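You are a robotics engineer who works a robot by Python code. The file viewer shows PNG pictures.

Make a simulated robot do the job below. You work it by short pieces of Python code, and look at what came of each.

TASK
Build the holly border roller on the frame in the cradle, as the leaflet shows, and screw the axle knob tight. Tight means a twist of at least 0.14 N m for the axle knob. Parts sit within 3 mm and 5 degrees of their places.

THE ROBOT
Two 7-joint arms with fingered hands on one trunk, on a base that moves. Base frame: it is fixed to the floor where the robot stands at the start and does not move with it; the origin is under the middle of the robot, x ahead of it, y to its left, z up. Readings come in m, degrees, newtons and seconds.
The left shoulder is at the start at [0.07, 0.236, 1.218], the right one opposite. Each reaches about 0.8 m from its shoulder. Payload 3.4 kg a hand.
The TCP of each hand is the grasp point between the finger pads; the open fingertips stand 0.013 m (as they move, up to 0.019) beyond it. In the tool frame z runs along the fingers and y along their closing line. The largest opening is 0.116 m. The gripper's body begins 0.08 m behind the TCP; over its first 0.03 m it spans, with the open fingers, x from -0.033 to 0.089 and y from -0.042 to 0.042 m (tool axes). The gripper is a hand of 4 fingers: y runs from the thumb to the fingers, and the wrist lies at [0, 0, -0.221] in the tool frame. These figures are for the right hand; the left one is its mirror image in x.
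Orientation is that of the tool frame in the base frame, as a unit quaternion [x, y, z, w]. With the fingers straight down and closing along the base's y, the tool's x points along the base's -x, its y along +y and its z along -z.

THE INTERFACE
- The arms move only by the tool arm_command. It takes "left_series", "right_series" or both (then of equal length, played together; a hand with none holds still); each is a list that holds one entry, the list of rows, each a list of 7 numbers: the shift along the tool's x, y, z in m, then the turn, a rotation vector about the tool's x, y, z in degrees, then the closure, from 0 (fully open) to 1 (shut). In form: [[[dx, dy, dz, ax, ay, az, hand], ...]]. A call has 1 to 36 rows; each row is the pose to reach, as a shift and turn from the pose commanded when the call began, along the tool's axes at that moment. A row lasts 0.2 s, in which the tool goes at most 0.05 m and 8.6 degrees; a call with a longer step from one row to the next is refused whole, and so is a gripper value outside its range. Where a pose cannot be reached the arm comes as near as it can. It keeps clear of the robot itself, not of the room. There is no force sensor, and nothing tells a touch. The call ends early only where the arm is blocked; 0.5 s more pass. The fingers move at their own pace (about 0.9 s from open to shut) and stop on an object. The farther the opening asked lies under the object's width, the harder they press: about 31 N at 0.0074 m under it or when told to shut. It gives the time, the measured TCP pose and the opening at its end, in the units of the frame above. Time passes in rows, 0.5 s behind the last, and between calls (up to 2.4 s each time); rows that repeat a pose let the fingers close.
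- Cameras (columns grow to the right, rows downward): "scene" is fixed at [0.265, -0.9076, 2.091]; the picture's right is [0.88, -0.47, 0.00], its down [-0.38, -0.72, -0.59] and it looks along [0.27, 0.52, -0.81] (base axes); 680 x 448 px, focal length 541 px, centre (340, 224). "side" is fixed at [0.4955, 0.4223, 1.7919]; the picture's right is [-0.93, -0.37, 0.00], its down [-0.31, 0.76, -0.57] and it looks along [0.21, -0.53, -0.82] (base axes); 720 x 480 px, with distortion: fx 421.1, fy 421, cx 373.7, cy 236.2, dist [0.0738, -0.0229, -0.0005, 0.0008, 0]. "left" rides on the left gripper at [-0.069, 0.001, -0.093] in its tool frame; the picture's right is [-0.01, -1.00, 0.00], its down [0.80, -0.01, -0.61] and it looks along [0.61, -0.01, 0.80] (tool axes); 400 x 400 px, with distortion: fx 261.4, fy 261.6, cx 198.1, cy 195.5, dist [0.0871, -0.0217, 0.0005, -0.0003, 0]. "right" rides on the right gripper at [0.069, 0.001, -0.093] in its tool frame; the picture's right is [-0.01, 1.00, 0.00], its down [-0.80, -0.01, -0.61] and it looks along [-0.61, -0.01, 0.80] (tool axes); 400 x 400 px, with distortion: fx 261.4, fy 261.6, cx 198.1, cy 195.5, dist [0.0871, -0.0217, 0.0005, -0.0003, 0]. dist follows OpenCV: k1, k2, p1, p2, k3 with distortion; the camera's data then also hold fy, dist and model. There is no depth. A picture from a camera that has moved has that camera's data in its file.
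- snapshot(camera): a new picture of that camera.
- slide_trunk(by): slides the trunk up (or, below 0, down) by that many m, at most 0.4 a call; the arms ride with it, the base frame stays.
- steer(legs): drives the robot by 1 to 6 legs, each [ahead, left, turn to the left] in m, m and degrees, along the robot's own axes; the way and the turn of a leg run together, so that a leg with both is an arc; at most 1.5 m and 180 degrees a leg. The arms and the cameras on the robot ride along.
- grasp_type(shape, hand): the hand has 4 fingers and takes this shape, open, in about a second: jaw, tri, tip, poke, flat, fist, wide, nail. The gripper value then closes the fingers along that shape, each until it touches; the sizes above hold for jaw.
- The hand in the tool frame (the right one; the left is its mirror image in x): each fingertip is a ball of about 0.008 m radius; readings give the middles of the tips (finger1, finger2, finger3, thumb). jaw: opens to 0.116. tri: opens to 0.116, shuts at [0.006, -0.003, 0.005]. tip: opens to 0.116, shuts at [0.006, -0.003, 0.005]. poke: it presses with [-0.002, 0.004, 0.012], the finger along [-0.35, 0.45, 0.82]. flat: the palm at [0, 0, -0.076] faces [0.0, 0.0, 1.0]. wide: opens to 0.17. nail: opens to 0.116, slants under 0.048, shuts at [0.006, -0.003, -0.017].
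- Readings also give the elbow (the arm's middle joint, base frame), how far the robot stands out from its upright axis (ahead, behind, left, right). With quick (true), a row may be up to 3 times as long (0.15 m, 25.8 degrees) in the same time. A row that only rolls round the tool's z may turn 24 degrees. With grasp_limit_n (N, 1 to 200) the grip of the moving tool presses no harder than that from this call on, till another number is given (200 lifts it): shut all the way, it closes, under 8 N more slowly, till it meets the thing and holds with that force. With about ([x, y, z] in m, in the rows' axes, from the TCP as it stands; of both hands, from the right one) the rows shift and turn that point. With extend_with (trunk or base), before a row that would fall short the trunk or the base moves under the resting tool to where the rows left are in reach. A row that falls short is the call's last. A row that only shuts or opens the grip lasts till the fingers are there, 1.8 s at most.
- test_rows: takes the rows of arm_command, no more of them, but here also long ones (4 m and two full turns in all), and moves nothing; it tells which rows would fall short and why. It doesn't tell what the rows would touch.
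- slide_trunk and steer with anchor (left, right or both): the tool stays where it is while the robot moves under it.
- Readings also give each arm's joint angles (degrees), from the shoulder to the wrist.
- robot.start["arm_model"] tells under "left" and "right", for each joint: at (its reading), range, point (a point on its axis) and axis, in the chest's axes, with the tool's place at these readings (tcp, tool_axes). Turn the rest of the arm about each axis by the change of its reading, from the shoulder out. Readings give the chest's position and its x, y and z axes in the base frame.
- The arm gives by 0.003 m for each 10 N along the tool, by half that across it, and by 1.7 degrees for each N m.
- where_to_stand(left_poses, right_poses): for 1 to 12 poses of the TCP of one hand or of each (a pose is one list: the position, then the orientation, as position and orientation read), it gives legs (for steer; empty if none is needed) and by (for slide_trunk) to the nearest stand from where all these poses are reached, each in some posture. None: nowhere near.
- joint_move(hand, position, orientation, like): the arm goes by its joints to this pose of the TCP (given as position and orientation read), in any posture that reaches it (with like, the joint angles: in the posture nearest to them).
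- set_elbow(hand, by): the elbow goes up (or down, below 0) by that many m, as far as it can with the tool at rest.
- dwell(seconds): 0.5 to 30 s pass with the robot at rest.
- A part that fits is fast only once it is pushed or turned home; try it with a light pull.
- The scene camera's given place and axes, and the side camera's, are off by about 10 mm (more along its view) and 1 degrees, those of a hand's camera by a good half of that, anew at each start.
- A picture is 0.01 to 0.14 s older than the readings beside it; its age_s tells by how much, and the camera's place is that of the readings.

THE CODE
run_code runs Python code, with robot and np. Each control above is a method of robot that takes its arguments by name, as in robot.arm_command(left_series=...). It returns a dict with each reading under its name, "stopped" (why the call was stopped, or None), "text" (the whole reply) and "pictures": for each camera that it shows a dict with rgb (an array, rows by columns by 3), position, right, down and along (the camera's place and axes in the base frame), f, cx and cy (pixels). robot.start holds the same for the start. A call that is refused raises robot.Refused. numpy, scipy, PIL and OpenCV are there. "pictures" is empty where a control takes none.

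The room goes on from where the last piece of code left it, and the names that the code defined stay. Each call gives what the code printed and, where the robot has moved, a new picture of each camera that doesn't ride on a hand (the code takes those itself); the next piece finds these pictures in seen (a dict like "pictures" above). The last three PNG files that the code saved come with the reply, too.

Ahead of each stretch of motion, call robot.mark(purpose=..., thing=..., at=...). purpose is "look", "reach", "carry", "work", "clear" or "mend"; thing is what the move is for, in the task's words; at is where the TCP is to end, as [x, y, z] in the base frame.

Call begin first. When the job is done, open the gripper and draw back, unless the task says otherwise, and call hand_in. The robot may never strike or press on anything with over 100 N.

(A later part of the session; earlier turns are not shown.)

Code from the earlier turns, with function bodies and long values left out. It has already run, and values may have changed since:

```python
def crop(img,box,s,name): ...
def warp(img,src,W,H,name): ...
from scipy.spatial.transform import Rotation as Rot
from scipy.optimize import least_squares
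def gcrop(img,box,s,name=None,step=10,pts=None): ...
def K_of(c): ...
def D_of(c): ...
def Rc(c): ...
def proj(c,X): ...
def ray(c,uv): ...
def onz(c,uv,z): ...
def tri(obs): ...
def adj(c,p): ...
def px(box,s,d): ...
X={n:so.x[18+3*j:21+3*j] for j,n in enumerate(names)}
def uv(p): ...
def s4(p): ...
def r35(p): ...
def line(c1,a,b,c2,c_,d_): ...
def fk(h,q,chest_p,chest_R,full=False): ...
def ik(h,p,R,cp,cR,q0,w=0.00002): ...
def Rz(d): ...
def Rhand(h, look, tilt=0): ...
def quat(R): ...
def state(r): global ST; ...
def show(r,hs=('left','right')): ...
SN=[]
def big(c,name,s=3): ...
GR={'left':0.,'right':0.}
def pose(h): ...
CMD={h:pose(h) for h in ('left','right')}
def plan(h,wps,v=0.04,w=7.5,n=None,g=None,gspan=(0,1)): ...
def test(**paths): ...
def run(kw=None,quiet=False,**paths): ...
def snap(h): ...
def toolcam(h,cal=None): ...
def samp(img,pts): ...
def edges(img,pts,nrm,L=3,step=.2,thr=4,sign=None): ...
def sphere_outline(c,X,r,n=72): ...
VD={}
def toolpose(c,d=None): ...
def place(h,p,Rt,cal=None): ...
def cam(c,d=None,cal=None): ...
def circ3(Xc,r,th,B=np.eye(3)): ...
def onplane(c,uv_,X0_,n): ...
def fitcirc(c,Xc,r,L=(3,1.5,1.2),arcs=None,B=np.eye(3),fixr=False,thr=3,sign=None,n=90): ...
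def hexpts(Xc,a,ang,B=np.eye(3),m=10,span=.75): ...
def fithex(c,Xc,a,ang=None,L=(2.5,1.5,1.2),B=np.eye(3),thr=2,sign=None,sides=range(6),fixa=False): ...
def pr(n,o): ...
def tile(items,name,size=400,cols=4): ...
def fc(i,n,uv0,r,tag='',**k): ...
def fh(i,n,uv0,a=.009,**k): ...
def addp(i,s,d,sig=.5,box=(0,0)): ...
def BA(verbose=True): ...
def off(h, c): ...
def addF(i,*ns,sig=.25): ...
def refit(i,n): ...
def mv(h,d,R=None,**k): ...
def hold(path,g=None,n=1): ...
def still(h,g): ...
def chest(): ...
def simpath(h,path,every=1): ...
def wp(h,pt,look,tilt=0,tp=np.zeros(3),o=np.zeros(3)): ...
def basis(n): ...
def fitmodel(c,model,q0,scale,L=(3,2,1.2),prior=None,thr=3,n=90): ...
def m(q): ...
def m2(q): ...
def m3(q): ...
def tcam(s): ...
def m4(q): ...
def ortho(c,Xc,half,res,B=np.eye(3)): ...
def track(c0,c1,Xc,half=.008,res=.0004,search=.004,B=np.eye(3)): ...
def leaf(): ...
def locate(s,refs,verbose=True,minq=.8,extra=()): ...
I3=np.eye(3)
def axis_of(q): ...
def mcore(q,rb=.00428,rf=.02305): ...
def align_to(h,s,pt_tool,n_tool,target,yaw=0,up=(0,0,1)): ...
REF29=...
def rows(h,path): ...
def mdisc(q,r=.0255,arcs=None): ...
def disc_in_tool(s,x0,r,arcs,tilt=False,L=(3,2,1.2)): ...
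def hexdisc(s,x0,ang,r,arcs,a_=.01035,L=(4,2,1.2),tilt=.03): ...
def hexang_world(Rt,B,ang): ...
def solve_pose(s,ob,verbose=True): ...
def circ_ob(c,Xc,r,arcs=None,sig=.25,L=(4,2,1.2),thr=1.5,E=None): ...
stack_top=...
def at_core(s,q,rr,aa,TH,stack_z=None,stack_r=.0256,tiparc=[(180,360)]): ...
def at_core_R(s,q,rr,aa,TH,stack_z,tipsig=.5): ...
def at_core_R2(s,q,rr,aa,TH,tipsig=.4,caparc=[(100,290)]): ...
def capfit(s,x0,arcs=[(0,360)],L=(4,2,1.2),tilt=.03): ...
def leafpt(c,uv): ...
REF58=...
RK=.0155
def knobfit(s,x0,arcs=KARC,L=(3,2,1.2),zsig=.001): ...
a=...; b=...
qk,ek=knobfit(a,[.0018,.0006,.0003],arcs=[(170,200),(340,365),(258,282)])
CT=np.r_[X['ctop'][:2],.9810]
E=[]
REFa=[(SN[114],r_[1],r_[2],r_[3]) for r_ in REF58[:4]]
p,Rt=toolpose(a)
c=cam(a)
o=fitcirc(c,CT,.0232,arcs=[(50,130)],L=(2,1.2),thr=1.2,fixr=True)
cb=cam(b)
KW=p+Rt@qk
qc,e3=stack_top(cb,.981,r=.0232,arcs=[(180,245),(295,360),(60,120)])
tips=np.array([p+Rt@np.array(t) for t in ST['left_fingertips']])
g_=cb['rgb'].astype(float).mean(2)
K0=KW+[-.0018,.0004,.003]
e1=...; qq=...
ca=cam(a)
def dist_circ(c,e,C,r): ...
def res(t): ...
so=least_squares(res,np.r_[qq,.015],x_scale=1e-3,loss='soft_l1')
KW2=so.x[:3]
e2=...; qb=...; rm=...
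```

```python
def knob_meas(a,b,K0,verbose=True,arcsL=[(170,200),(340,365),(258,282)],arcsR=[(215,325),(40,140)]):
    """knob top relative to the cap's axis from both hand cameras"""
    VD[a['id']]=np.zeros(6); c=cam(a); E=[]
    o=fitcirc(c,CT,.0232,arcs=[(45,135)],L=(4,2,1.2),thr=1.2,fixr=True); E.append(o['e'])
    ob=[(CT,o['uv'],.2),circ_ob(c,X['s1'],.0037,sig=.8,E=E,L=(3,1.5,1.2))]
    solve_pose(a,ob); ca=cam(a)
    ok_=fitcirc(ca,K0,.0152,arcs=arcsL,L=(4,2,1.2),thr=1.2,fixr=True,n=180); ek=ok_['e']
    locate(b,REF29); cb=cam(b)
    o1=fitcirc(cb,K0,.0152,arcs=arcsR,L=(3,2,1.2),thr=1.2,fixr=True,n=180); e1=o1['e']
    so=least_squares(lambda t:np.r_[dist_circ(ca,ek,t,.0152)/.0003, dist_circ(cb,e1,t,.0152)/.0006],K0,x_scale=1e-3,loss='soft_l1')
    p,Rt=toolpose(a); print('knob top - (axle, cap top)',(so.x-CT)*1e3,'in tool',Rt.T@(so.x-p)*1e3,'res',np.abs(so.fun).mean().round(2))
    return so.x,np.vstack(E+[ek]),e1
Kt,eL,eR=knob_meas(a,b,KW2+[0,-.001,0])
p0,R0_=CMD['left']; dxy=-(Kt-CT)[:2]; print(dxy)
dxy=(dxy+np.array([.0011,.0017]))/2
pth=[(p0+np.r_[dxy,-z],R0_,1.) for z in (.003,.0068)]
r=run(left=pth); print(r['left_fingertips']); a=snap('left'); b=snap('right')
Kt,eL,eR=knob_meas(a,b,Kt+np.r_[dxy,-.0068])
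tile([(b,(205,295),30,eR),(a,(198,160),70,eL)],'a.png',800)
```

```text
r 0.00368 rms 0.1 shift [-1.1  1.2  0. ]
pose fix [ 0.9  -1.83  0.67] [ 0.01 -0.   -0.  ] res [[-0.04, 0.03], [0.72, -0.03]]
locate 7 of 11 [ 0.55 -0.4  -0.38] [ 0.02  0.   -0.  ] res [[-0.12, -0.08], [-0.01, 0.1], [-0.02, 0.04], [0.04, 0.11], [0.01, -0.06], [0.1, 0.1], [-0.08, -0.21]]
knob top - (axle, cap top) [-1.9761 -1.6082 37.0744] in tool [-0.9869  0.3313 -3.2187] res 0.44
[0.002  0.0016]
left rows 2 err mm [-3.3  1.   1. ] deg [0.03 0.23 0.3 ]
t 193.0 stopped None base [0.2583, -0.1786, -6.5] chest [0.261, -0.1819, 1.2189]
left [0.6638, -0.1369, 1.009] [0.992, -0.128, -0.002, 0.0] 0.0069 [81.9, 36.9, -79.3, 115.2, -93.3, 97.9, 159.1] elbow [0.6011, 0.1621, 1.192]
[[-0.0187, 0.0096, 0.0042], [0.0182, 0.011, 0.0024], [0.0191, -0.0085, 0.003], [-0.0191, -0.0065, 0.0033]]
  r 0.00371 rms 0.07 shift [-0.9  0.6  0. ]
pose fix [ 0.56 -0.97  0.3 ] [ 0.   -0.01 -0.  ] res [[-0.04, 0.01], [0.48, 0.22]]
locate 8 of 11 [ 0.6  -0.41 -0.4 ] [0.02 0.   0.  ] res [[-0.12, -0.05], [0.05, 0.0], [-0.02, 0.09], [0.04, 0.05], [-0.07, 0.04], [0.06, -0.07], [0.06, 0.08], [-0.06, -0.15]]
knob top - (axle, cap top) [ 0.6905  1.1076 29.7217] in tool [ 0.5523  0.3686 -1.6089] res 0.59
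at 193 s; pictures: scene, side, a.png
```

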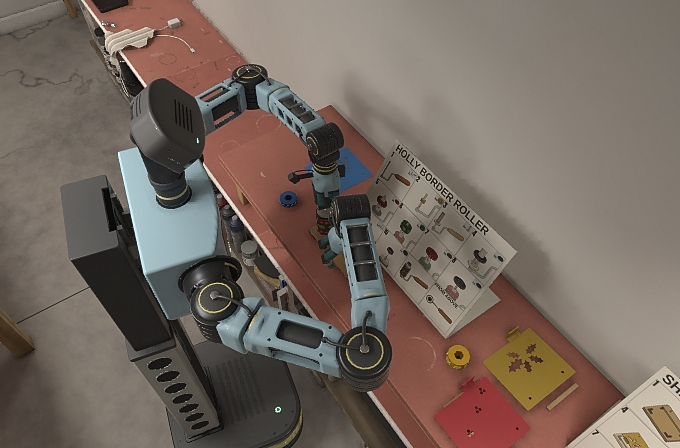

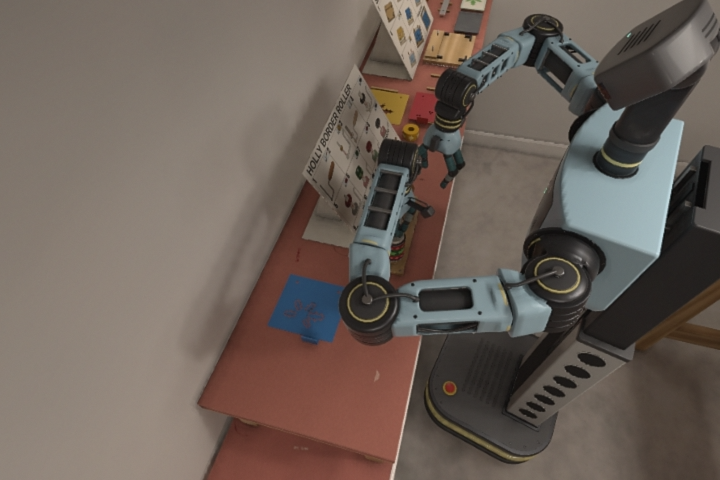

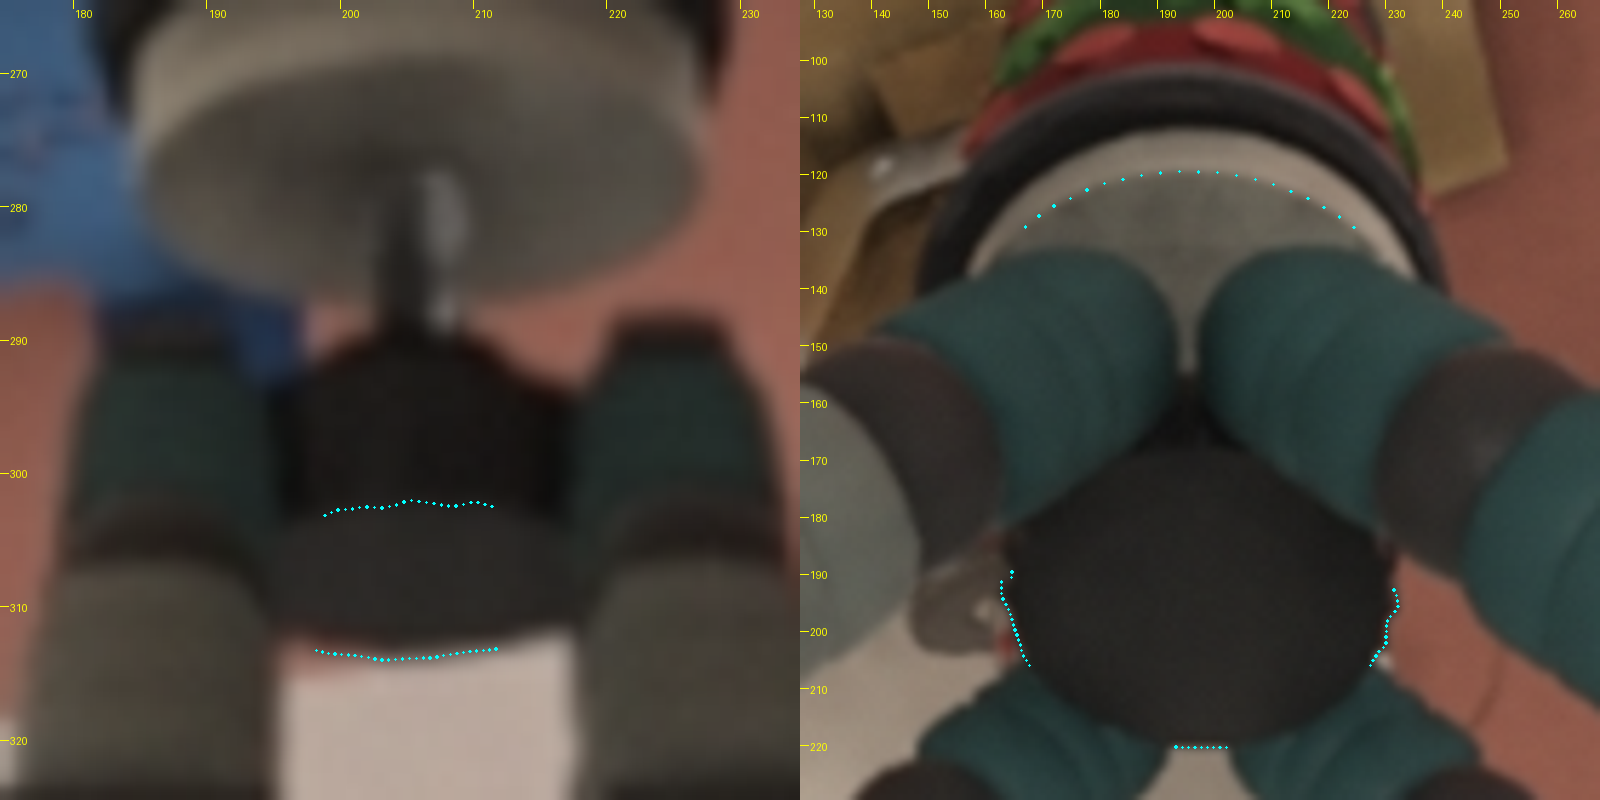

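```python
p0,R0_=CMD['left']; dxy=np.array([-.0007,-.001])
pth=[(p0+np.r_[dxy,-z],R0_,1.) for z in (.0008,.002,.0033,.0046)]
r=run(left=pth); print(r['left_fingertips']); a=snap('left'); b=snap('right')
Kt,eL,eR=knob_meas(a,b,Kt+np.r_[dxy,-.004])
tile([(b,(205,292),30,eR),(a,(198,160),70,eL)],'a.png',800)
```

```text
left rows 4 err mm [-1.3  0.9  2.5] deg [0.03 0.23 0.18]
t 194.1 stopped None base [0.2583, -0.1786, -6.5] chest [0.261, -0.1819, 1.2189]
left [0.6651, -0.138, 1.0059] [0.992, -0.129, -0.002, 0.0] 0.0069 [81.5, 36.8, -79.7, 115.1, -93.8, 97.5, 159.1] elbow [0.6031, 0.1622, 1.1909]
[[-0.0187, 0.0096, 0.0042], [0.0182, 0.011, 0.0024], [0.0191, -0.0085, 0.003], [-0.0191, -0.0065, 0.0033]]
  r 0.00383 rms 0.05 shift [-0.3  0.9  0. ]
pose fix [-0.15 -1.16 -0.24] [ 0.   -0.01 -0.  ] res [[-0.04, -0.02], [0.42, 0.55]]
locate 8 of 11 [ 0.61 -0.44 -0.43] [ 0.02  0.   -0.  ] res [[-0.11, -0.06], [-0.01, -0.01], [0.01, 0.1], [-0.01, 0.04], [0.0, 0.07], [0.04, -0.07], [0.06, 0.09], [-0.06, -0.17]]
knob top - (axle, cap top) [ 0.2353  0.1815 25.726 ] in tool [ 0.2964  0.3735 -1.7888] res 0.48
at 194 s; pictures: scene, side, a.png
```

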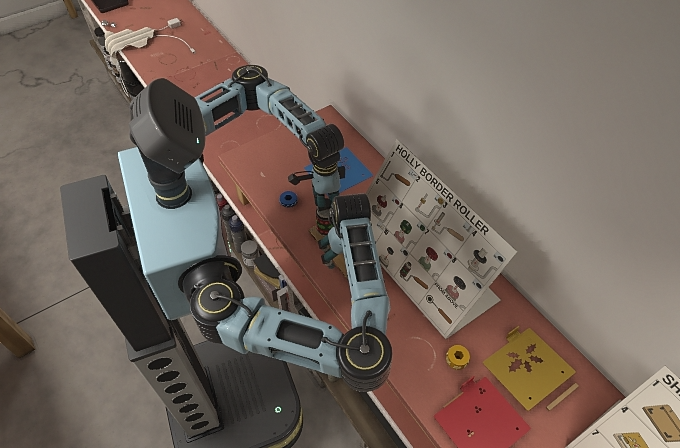

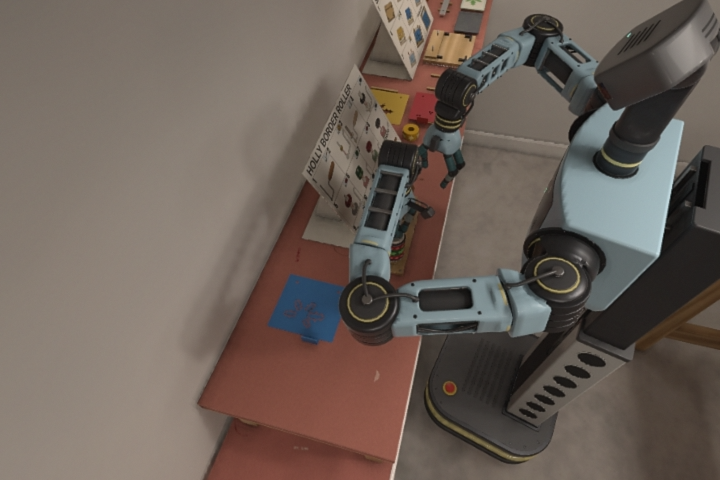

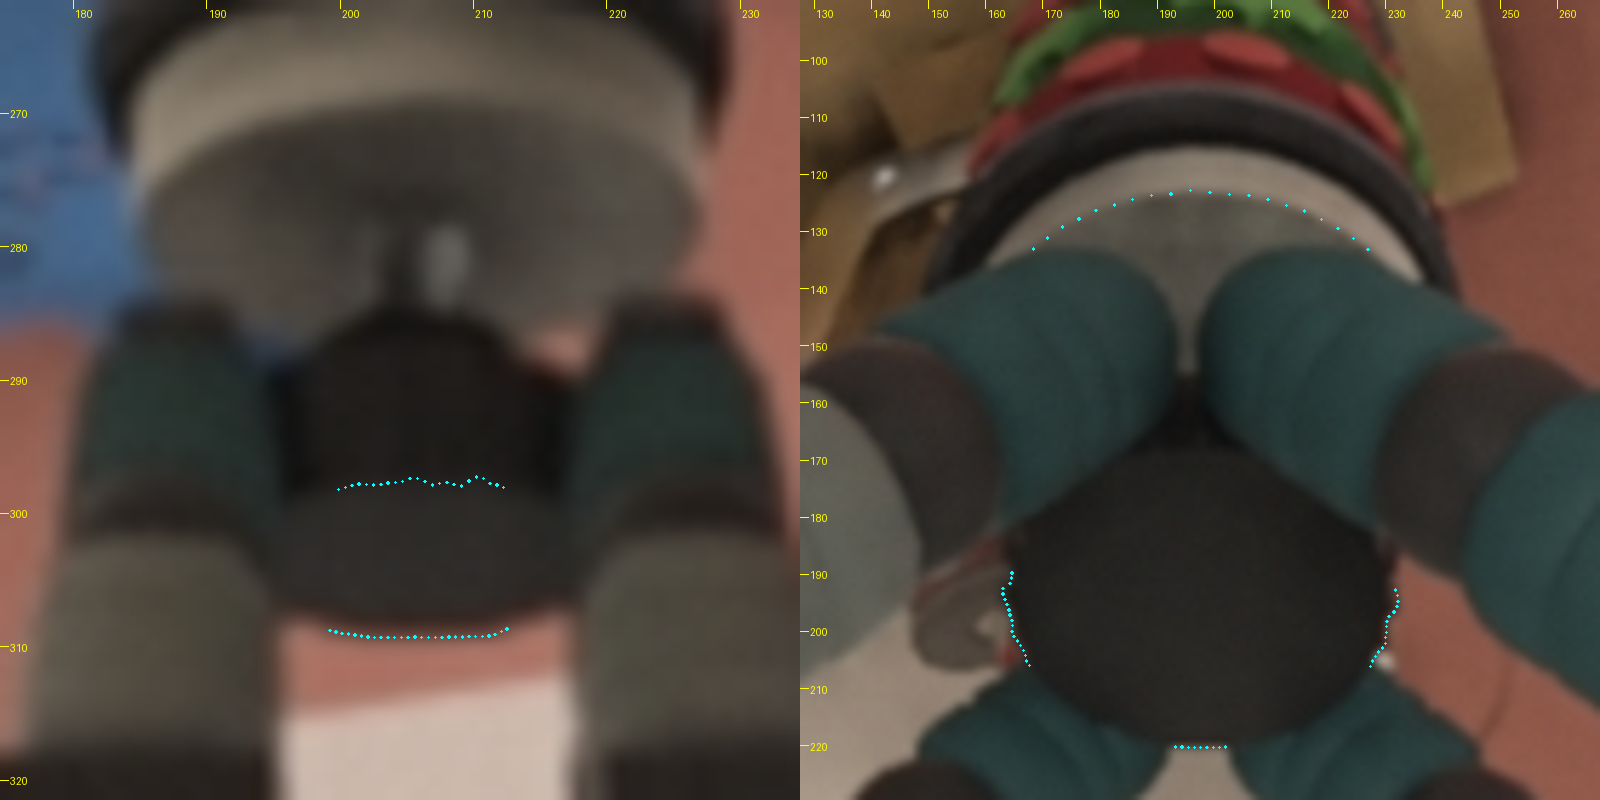

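```python
p0,R0_=CMD['left']; KLOG=[(p0[2],Kt[2])]
pth=[(p0+[0,0,-z],R0_,1.) for z in (.0012,.0025)]
r=run(left=pth); print(r['left_fingertips']); a=snap('left'); b=snap('right')
Kt,eL,eR=knob_meas(a,b,Kt+[0,0,-.0015]); KLOG.append((CMD['left'][0][2],Kt[2])); print(KLOG)
tile([(b,(205,292),30,eR),(a,(198,160),70,eL)],'a.png',800)
```

```text
left rows 2 err mm [-2.3  2.   0.3] deg [0.03 0.23 0.18]
t 195.1 stopped None base [0.2583, -0.1786, -6.5] chest [0.261, -0.1821, 1.2189]
left [0.6641, -0.1369, 1.0012] [0.992, -0.129, -0.002, 0.0] 0.0069 [81.2, 36.9, -79.9, 115.3, -94.2, 97.2, 159.1] elbow [0.6023, 0.1612, 1.1891]
[[-0.0191, 0.0107, 0.0042], [0.0182, 0.011, 0.0024], [0.0191, -0.0085, 0.003], [-0.0191, -0.0065, 0.0033]]
  r 0.00373 rms 0.06 shift [-0.4  1.   0. ]
pose fix [-0.07 -1.73 -0.11] [ 0.01 -0.01 -0.01] res [[-0.05, -0.02], [1.02, 0.48]]
locate 8 of 11 [ 0.51 -0.41 -0.35] [0.02 0.   0.  ] res [[-0.14, -0.08], [0.11, -0.07], [-0.08, 0.13], [0.02, 0.01], [-0.01, 0.13], [0.03, -0.03], [0.09, 0.07], [-0.09, -0.14]]
knob top - (axle, cap top) [-0.6558  0.0591 22.5582] in tool [-0.3174  0.4564 -2.3455] res 0.44
[(np.float64(1.0034), np.float64(1.006726009501747)), (np.float64(1.0009000000000001), np.float64(1.0035581536946596))]
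at 195 s; pictures: scene, side, a.png
```

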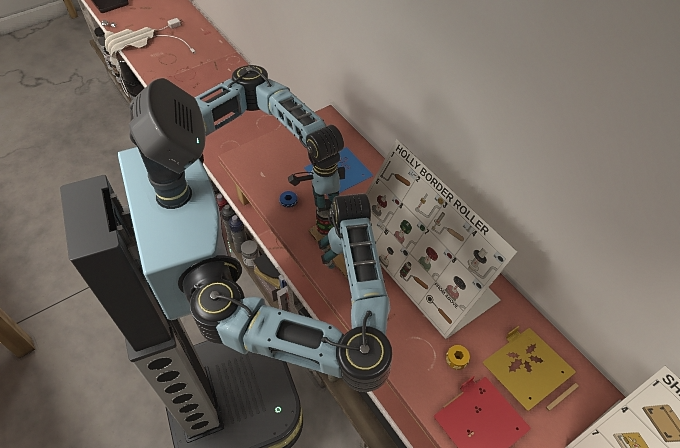

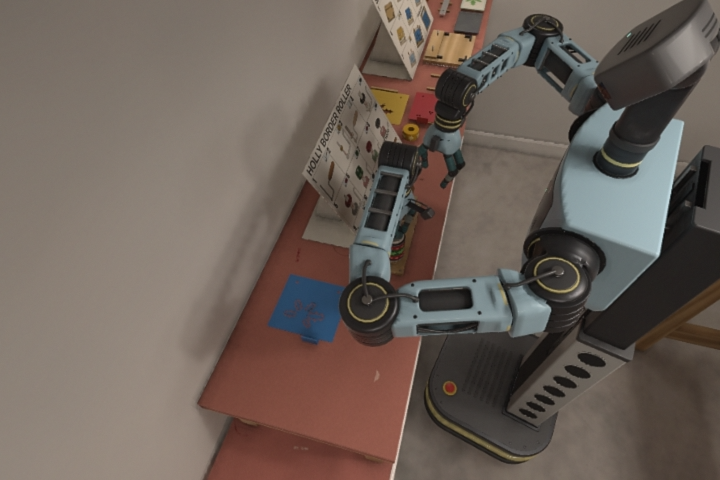

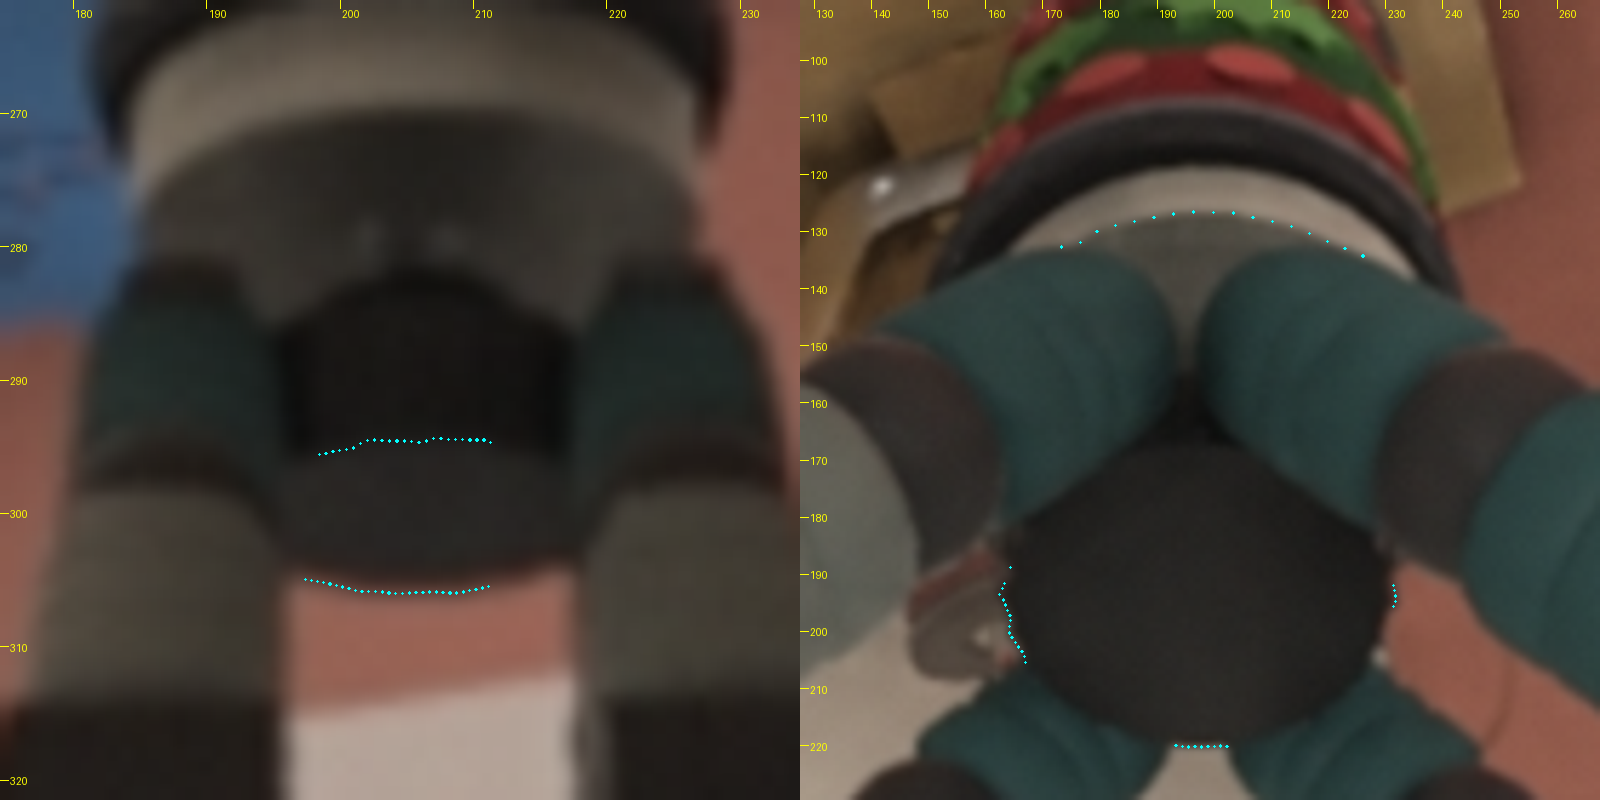

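```python
p0,R0_=CMD['left']
pth=[(p0+[.0002,0,-z],R0_,1.) for z in (.0015,.003)]
r=run(left=pth); print(r['left_fingertips']); a=snap('left'); b=snap('right')
Kt,eL,eR=knob_meas(a,b,Kt+[0,0,-.002]); KLOG.append((CMD['left'][0][2],Kt[2])); print(np.array(KLOG))
tile([(b,(205,288),30,eR),(a,(198,160),70,eL)],'a.png',800)
```

```text
left rows 2 err mm [-3.1  2.   3.6] deg [-0.1   0.13  0.3 ]
t 196.1 stopped None base [0.2583, -0.1786, -6.5] chest [0.2591, -0.181, 1.2195]
left [0.6635, -0.1369, 1.0015] [0.992, -0.128, -0.001, 0.001] 0.0072 [81.1, 36.9, -80.0, 115.3, -94.5, 97.0, 159.2] elbow [0.5988, 0.1586, 1.185]
[[-0.0185, 0.0099, 0.0026], [0.0197, 0.0105, 0.0033], [0.0191, -0.0085, 0.003], [-0.0191, -0.0065, 0.0033]]
  r 0.00373 rms 0.07 shift [-1.   1.4  0. ]
pose fix [ 0.58 -1.7   0.26] [ 0.   -0.01 -0.  ] res [[-0.04, 0.01], [0.49, 0.35]]
locate 7 of 11 [ 0.65 -0.43 -0.46] [0.02 0.01 0.  ] res [[-0.17, -0.04], [-0.04, 0.14], [0.03, 0.1], [0.05, -0.06], [0.03, -0.02], [0.08, 0.04], [-0.05, -0.14]]
knob top - (axle, cap top) [-0.3473 -0.2791 22.4264] in tool [ 0.4893  0.5152 -2.7893] res 0.45
[[1.0034 1.0067]
 [1.0009 1.0036]
 [0.9979 1.0034]]
at 196 s; pictures: scene, side, a.png
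```

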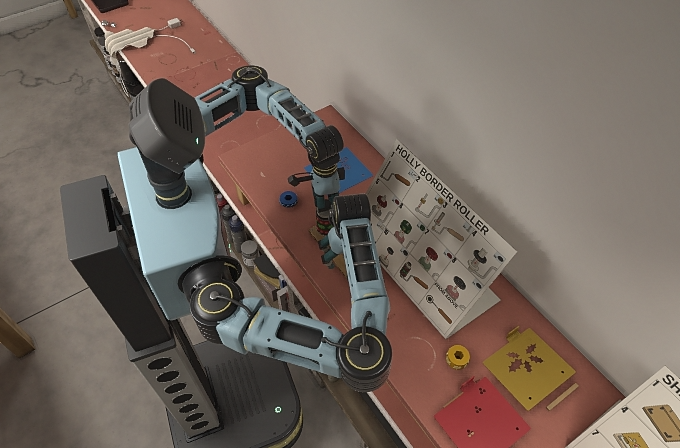

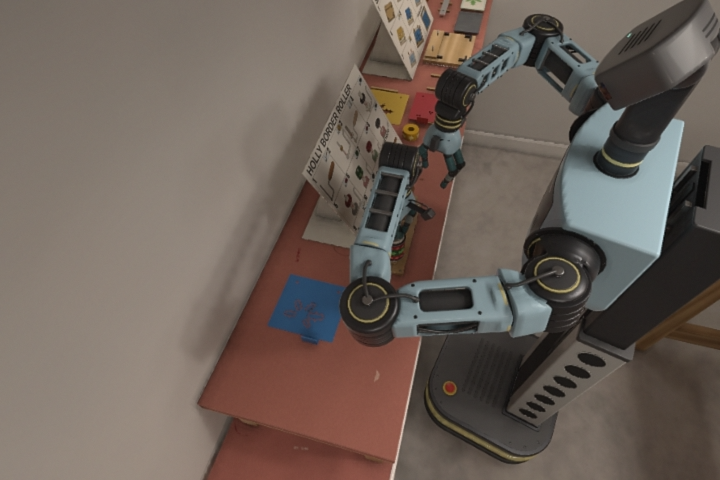

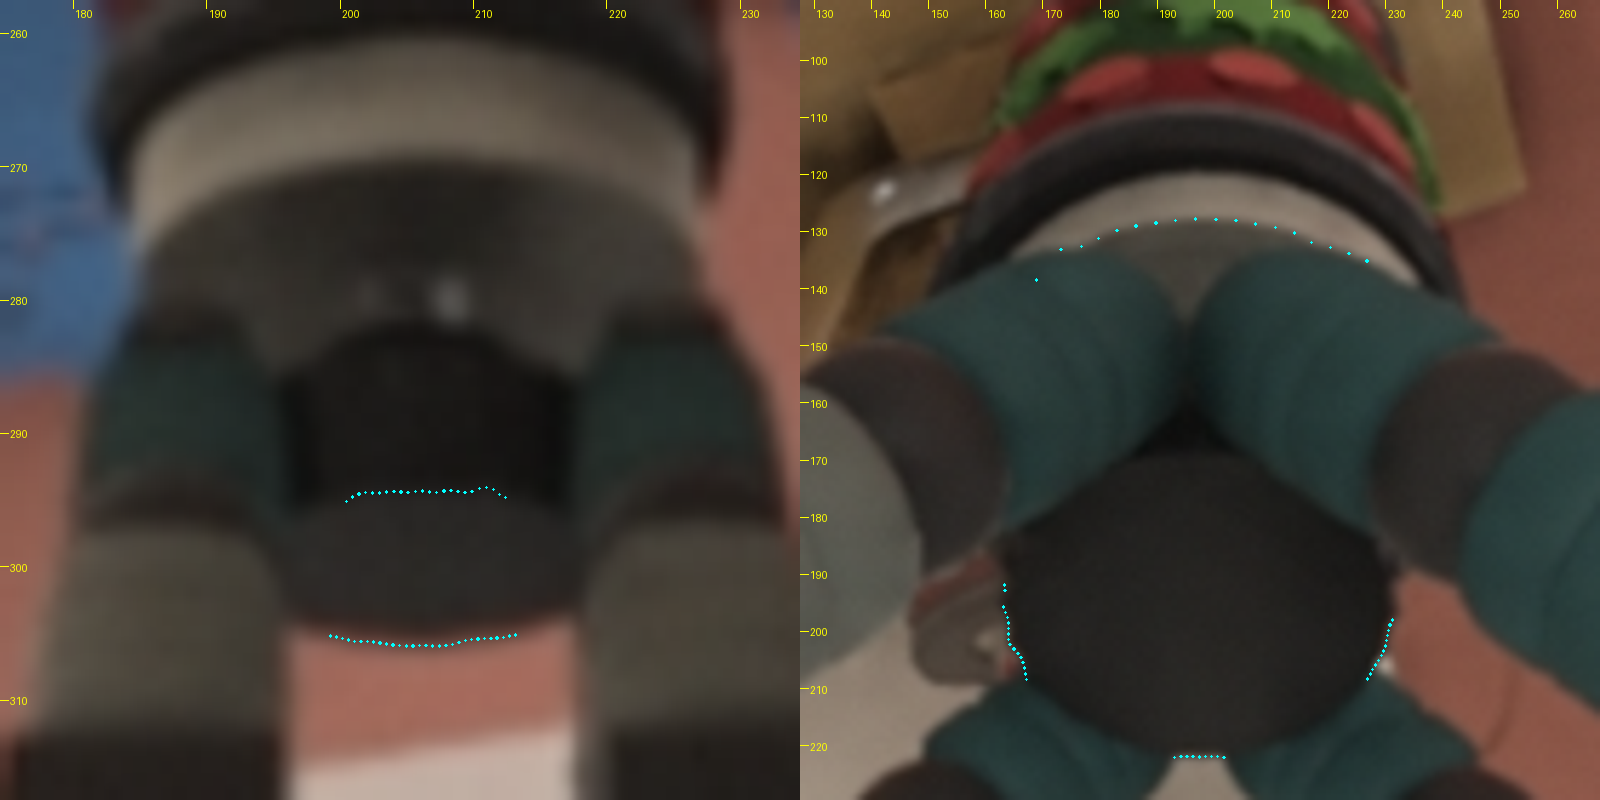

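```python
def roll(h,total,step=21,g=None,dz=0.,first=(8,15),last=(10,)):
    p0,R0_=CMD[h]; s=np.sign(total); T=abs(total); rem=T-sum(first)-sum(last); n=max(0,int(np.ceil(rem/step-1e-9)))
    inc=list(first)+[rem/n]*n+list(last) if rem>0 else [T/max(1,int(np.ceil(T/15)))]*max(1,int(np.ceil(T/15)))
    A=np.cumsum(inc)
    return [(p0+[0,0,dz*t/T],R0_@Rot.from_euler('z',s*t,degrees=True).as_matrix(),GR[h] if g is None else g) for t in A]
pth=roll('left',320,step=20)
t=robot.test_rows(left_series=[rows('left',pth)])['text']; print(len(pth),t)
if t.startswith('every'):
    robot.mark(purpose='work',thing='axle knob',at=[0.664,-0.139,1.0])
    r=run(left=pth); print(r['left_fingertips']); a=snap('left'); b=snap('right'); print(a['id'],b['id'])
    tile([(b,(205,288),30,None),(a,(198,160),70,None)],'a.png',800)
    Kt,eL,eR=knob_meas(a,b,Kt+[0,0,-.001]); KLOG.append((CMD['left'][0][2],Kt[2])); print(np.array(KLOG))
    tile([(b,(205,288),30,eR),(a,(198,160),70,eL)],'a.png',800)
```

```text
18 every row is in reach
left fingertips at the last pose, as now bent (base frame): [[0.651, -0.155, 0.996], [0.685, -0.139, 0.996], [0.677, -0.121, 0.996], [0.644, -0.14, 0.996]]
left rows 18 err mm [-2.2  1.   2. ] deg [ 0.16 -0.2  -0.18]
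t 200.3 stopped None base [0.2583, -0.1786, -6.5] chest [0.2603, -0.1804, 1.2137]
left [0.6644, -0.1379, 0.9999] [0.977, 0.215, 0.002, -0.001] 0.006 [85.4, 37.1, -83.7, 115.5, -92.0, 94.8, -160.5] elbow [0.6049, 0.1604, 1.1976]
[[-0.0187, 0.01, 0.0049], [0.0197, 0.0105, 0.0033], [0.0191, -0.0085, 0.003], [-0.0191, -0.0065, 0.0033]]
132 133
  r 0.00375 rms 0.05 shift [-0.4  1.4  0. ]
pose fix [ 0.58 -2.25  0.14] [ 0.01  0.   -0.  ] res [[-0.05, -0.0], [0.93, 0.2]]
locate 8 of 11 [ 0.61 -0.42 -0.35] [0.02 0.01 0.  ] res [[-0.19, -0.1], [0.12, 0.07], [-0.06, 0.08], [0.01, 0.02], [-0.03, 0.07], [-0.0, -0.05], [0.13, 0.11], [-0.05, -0.24]]
knob top - (axle, cap top) [-0.2496 -0.1472 20.9838] in tool [ 0.2179  0.1903 -2.5699] res 1.15
[[1.0034 1.0067]
 [1.0009 1.0036]
 [0.9979 1.0034]
 [0.9979 1.002 ]]
at 200 s; pictures: scene, side, a.png
```

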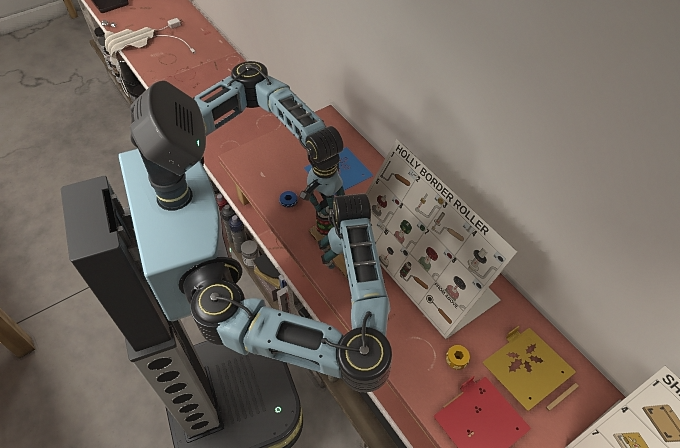

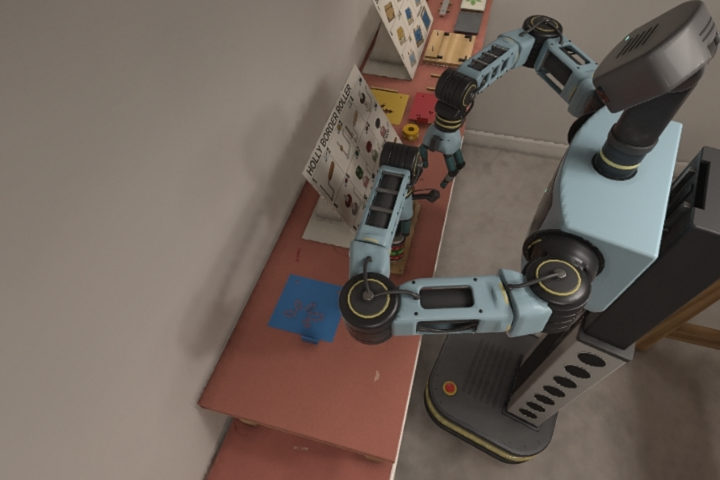

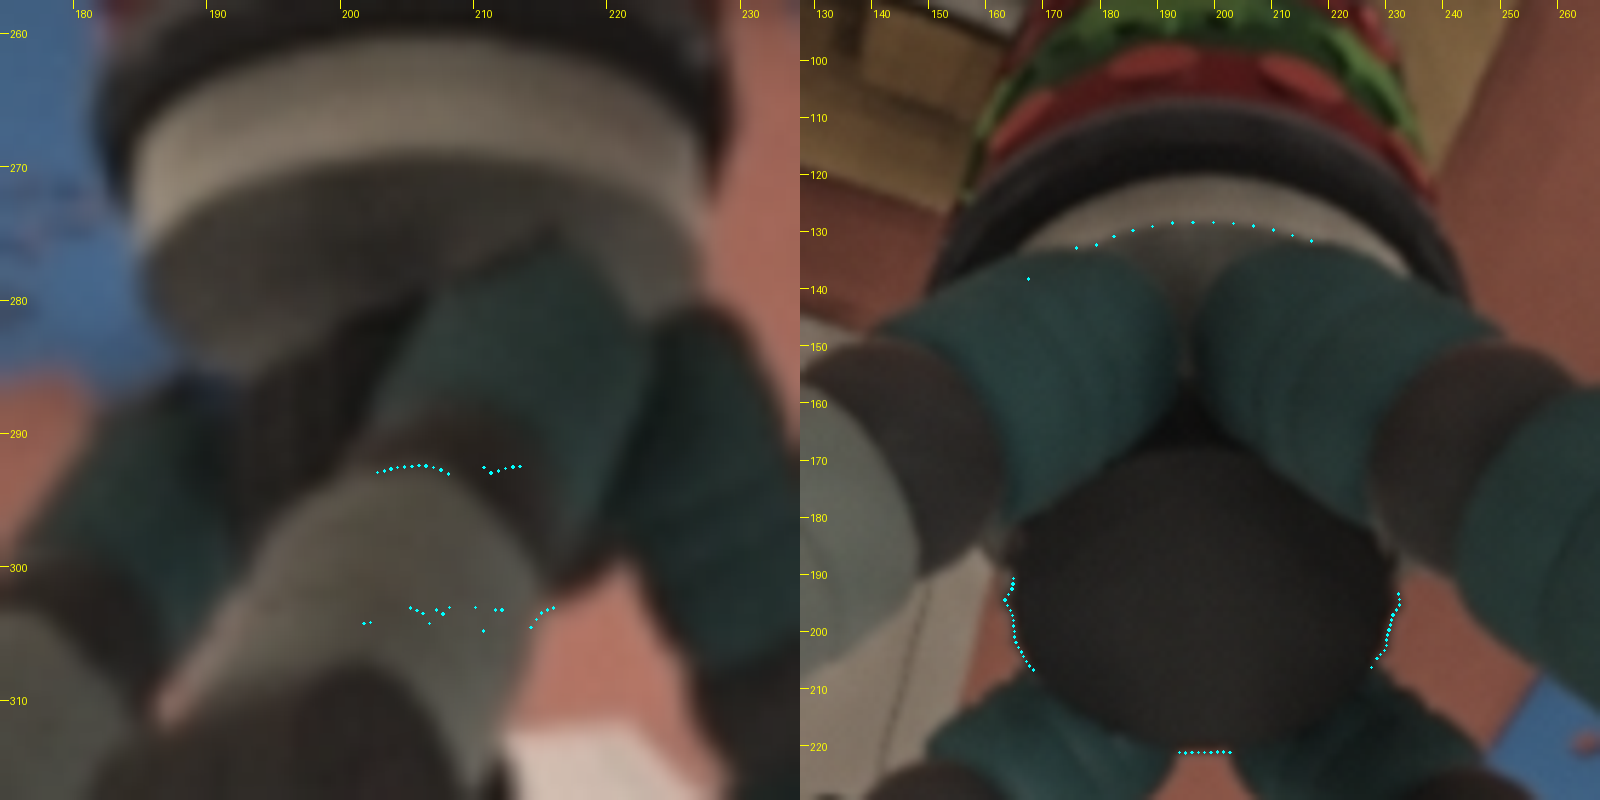

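```python
XY=CMD['left'][0][:2].copy()
def P(z,look,g): return (np.r_[XY,z],Rhand('left',look),g)
def looks(l0,l1,step=23.5,first=(8,16),last=(8,)):
    T=abs(l1-l0); rem=T-sum(first)-sum(last); n=int(np.ceil(rem/step)); return l0+np.sign(l1-l0)*np.cumsum(list(first)+[rem/n]*n+list(last))
def rewind(z_now,z_new,l0=25,l1=345,go=.8):
    L=looks(l0,l1)
    return [P(z_now,l0,go)]+[P(z_new,l,go) for l in L]
pth=rewind(CMD['left'][0][2],1.0028)
t=robot.test_rows(left_series=[rows('left',pth)])['text']; print(len(pth),t)
if t.startswith('every'):
    r=run(left=pth); print(r['left_fingertips']); a=snap('left'); b=snap('right'); print(a['id'],b['id'])
    Kt,eL,eR=knob_meas(a,b,Kt,arcsL=[(170,370)]); KLOG.append((CMD['left'][0][2],Kt[2])); print(np.array(KLOG))
    tile([(b,(205,288),30,eR),(a,(198,175),70,eL)],'a.png',800)
```

```text
17 every row is in reach
left fingertips at the last pose, as now bent (base frame): [[0.643, -0.142, 1.0], [0.68, -0.152, 1.001], [0.685, -0.134, 1.001], [0.647, -0.127, 1.001]]
left rows 17 err mm [-1.9  1.7  2. ] deg [ 0.23 -0.03 -0.06]
t 204.9 stopped None base [0.2583, -0.1786, -6.5] chest [0.2613, -0.1812, 1.2151]
left [0.6647, -0.1372, 1.0048] [0.991, -0.131, 0.0, -0.002] 0.0244 [83.0, 36.9, -80.5, 115.1, -93.0, 97.2, 159.1] elbow [0.6037, 0.1582, 1.1888]
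[[-0.0188, 0.0204, 0.0053], [0.0194, 0.0204, 0.0052], [0.0192, -0.0183, 0.004], [-0.0188, -0.0194, 0.0047]]
134 135
  r 0.00371 rms 0.1 shift [-0.5  0.7  0. ]
pose fix [ 0.12 -0.94 -0.03] [ 0.   -0.01 -0.  ] res [[-0.04, -0.01], [0.43, 0.43]]
locate 8 of 11 [ 0.57 -0.41 -0.37] [0.02 0.01 0.  ] res [[-0.16, -0.1], [0.14, 0.08], [-0.06, 0.07], [0.03, -0.01], [-0.09, 0.07], [0.0, -0.05], [0.14, 0.1], [-0.06, -0.18]]
knob top - (axle, cap top) [-0.5059 -0.0784 21.3476] in tool [-0.5332  1.231   1.7615] res 0.47
[[1.0034 1.0067]
 [1.0009 1.0036]
 [0.9979 1.0034]
 [0.9979 1.002 ]
 [1.0028 1.0023]]
at 205 s; pictures: scene, side, a.png
```

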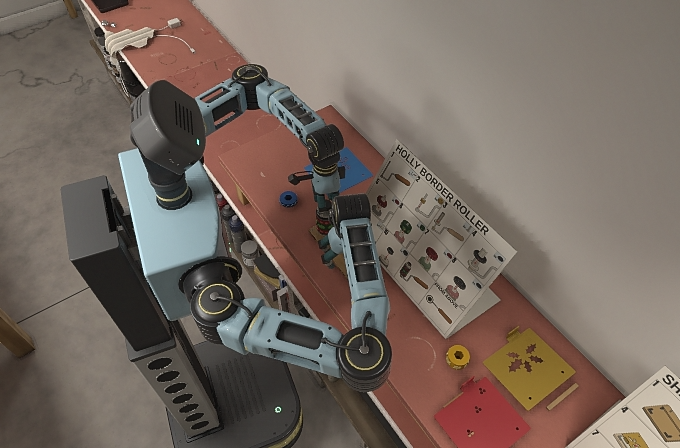

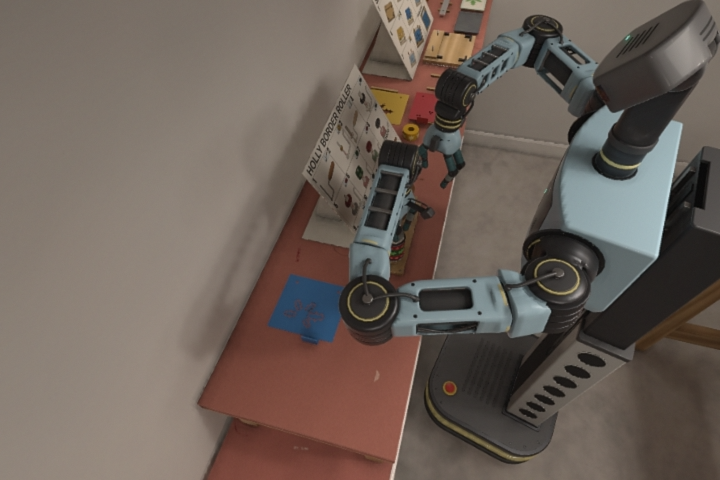

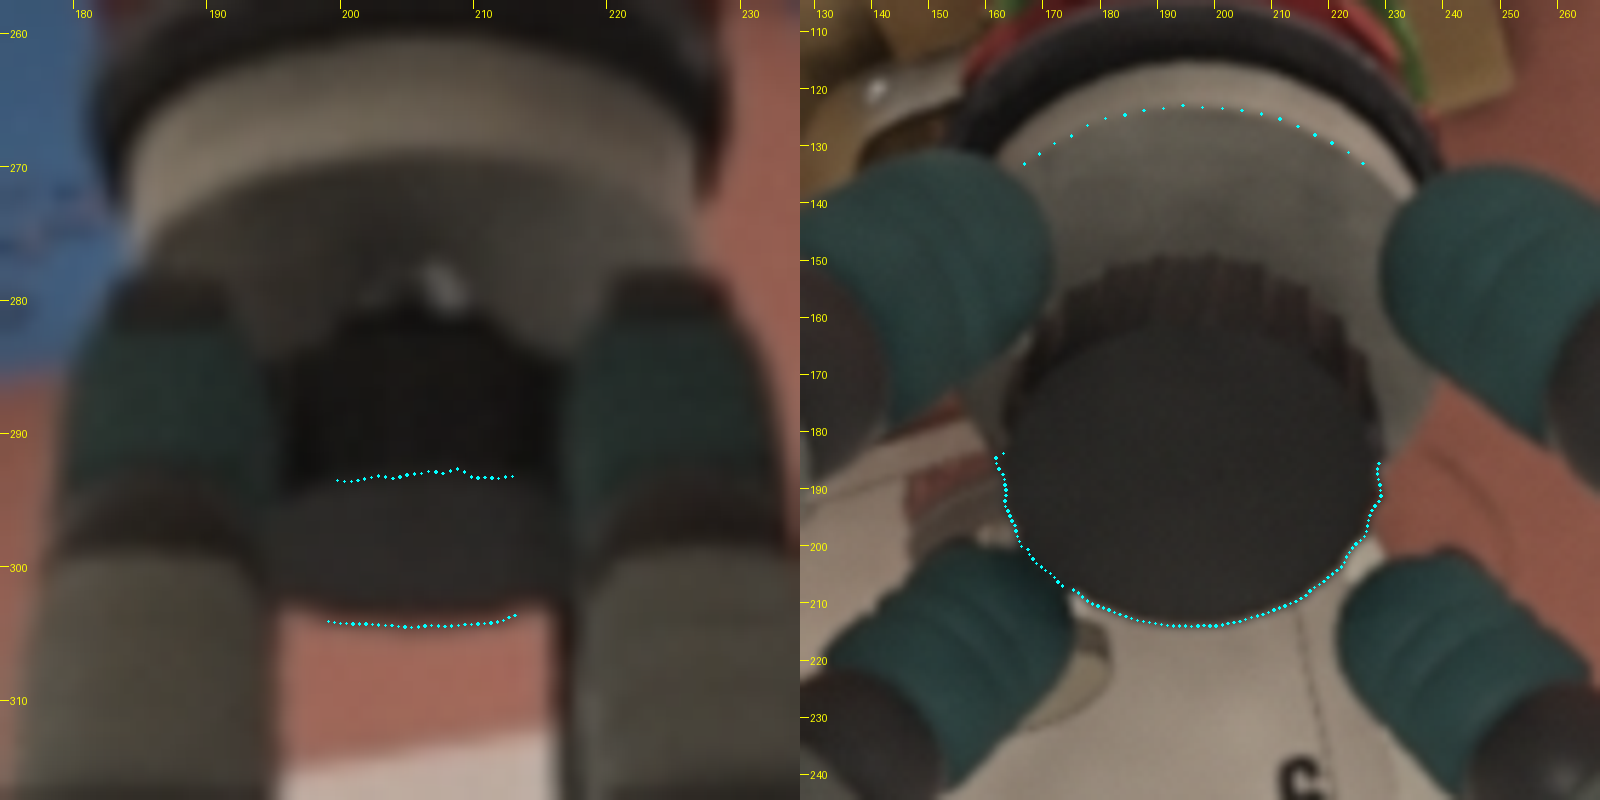

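```python
XY=XY+[-.0003,-.0006]
def cycle(zg,push=.0017,back=True,l0=345,l1=25):
    pth=[P(zg,l0,1.),P(zg,l0,1.)]
    L=looks(l0,l1); n=len(L)
    pth+=[P(zg-push*min(1,(i+1)/2),l,1.) for i,l in enumerate(L)]
    if back: pth+=rewind(zg-push,zg-.0011,l1,l0)
    return pth
ZG=1.0015; pth=cycle(ZG)
t=robot.test_rows(left_series=[rows('left',pth)])['text']; print(len(pth),t)
if t.startswith('every'):
    r=run(left=pth); a=snap('left'); b=snap('right'); print(a['id'],b['id'])
    Kt,eL,eR=knob_meas(a,b,Kt+[0,0,-.0011],arcsL=[(170,370)]); KLOG.append((CMD['left'][0][2],Kt[2])); print(np.array(KLOG)[-4:])
    tile([(b,(205,288),30,eR),(a,(198,175),70,eL)],'a.png',800)
```

```text
35 every row is in reach
left fingertips at the last pose, as now bent (base frame): [[0.64, -0.153, 0.997], [0.677, -0.163, 0.997], [0.687, -0.125, 0.998], [0.651, -0.114, 0.998]]
left rows 35 err mm [-4.2  0.8  2.3] deg [ 0.21 -0.14 -0.06]
t 213.1 stopped None base [0.2583, -0.1786, -6.5] chest [0.2613, -0.1812, 1.2147]
left [0.6621, -0.1387, 1.0027] [0.991, -0.131, 0.001, -0.002] 0.0237 [83.7, 36.9, -81.6, 115.5, -92.8, 96.4, 159.6] elbow [0.6038, 0.1633, 1.1925]
136 137
  r 0.00381 rms 0.04 shift [-0.5  0.7  0. ]
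pose fix [ 0.15 -0.76 -0.11] [-0.   -0.01 -0.  ] res [[-0.02, -0.01], [0.17, 0.51]]
locate 8 of 11 [ 0.53 -0.47 -0.32] [ 0.02  0.01 -0.  ] res [[-0.17, -0.08], [0.16, 0.1], [-0.06, 0.06], [0.04, 0.01], [-0.07, 0.07], [0.0, -0.05], [0.13, 0.07], [-0.09, -0.21]]
knob top - (axle, cap top) [-0.2822 -0.0786 20.2808] in tool [ 1.4491 -0.2392  0.8335] res 0.6
[[0.9979 1.0034]
 [0.9979 1.002 ]
 [1.0028 1.0023]
 [1.0004 1.0013]]
at 213 s; pictures: scene, side, a.png
```

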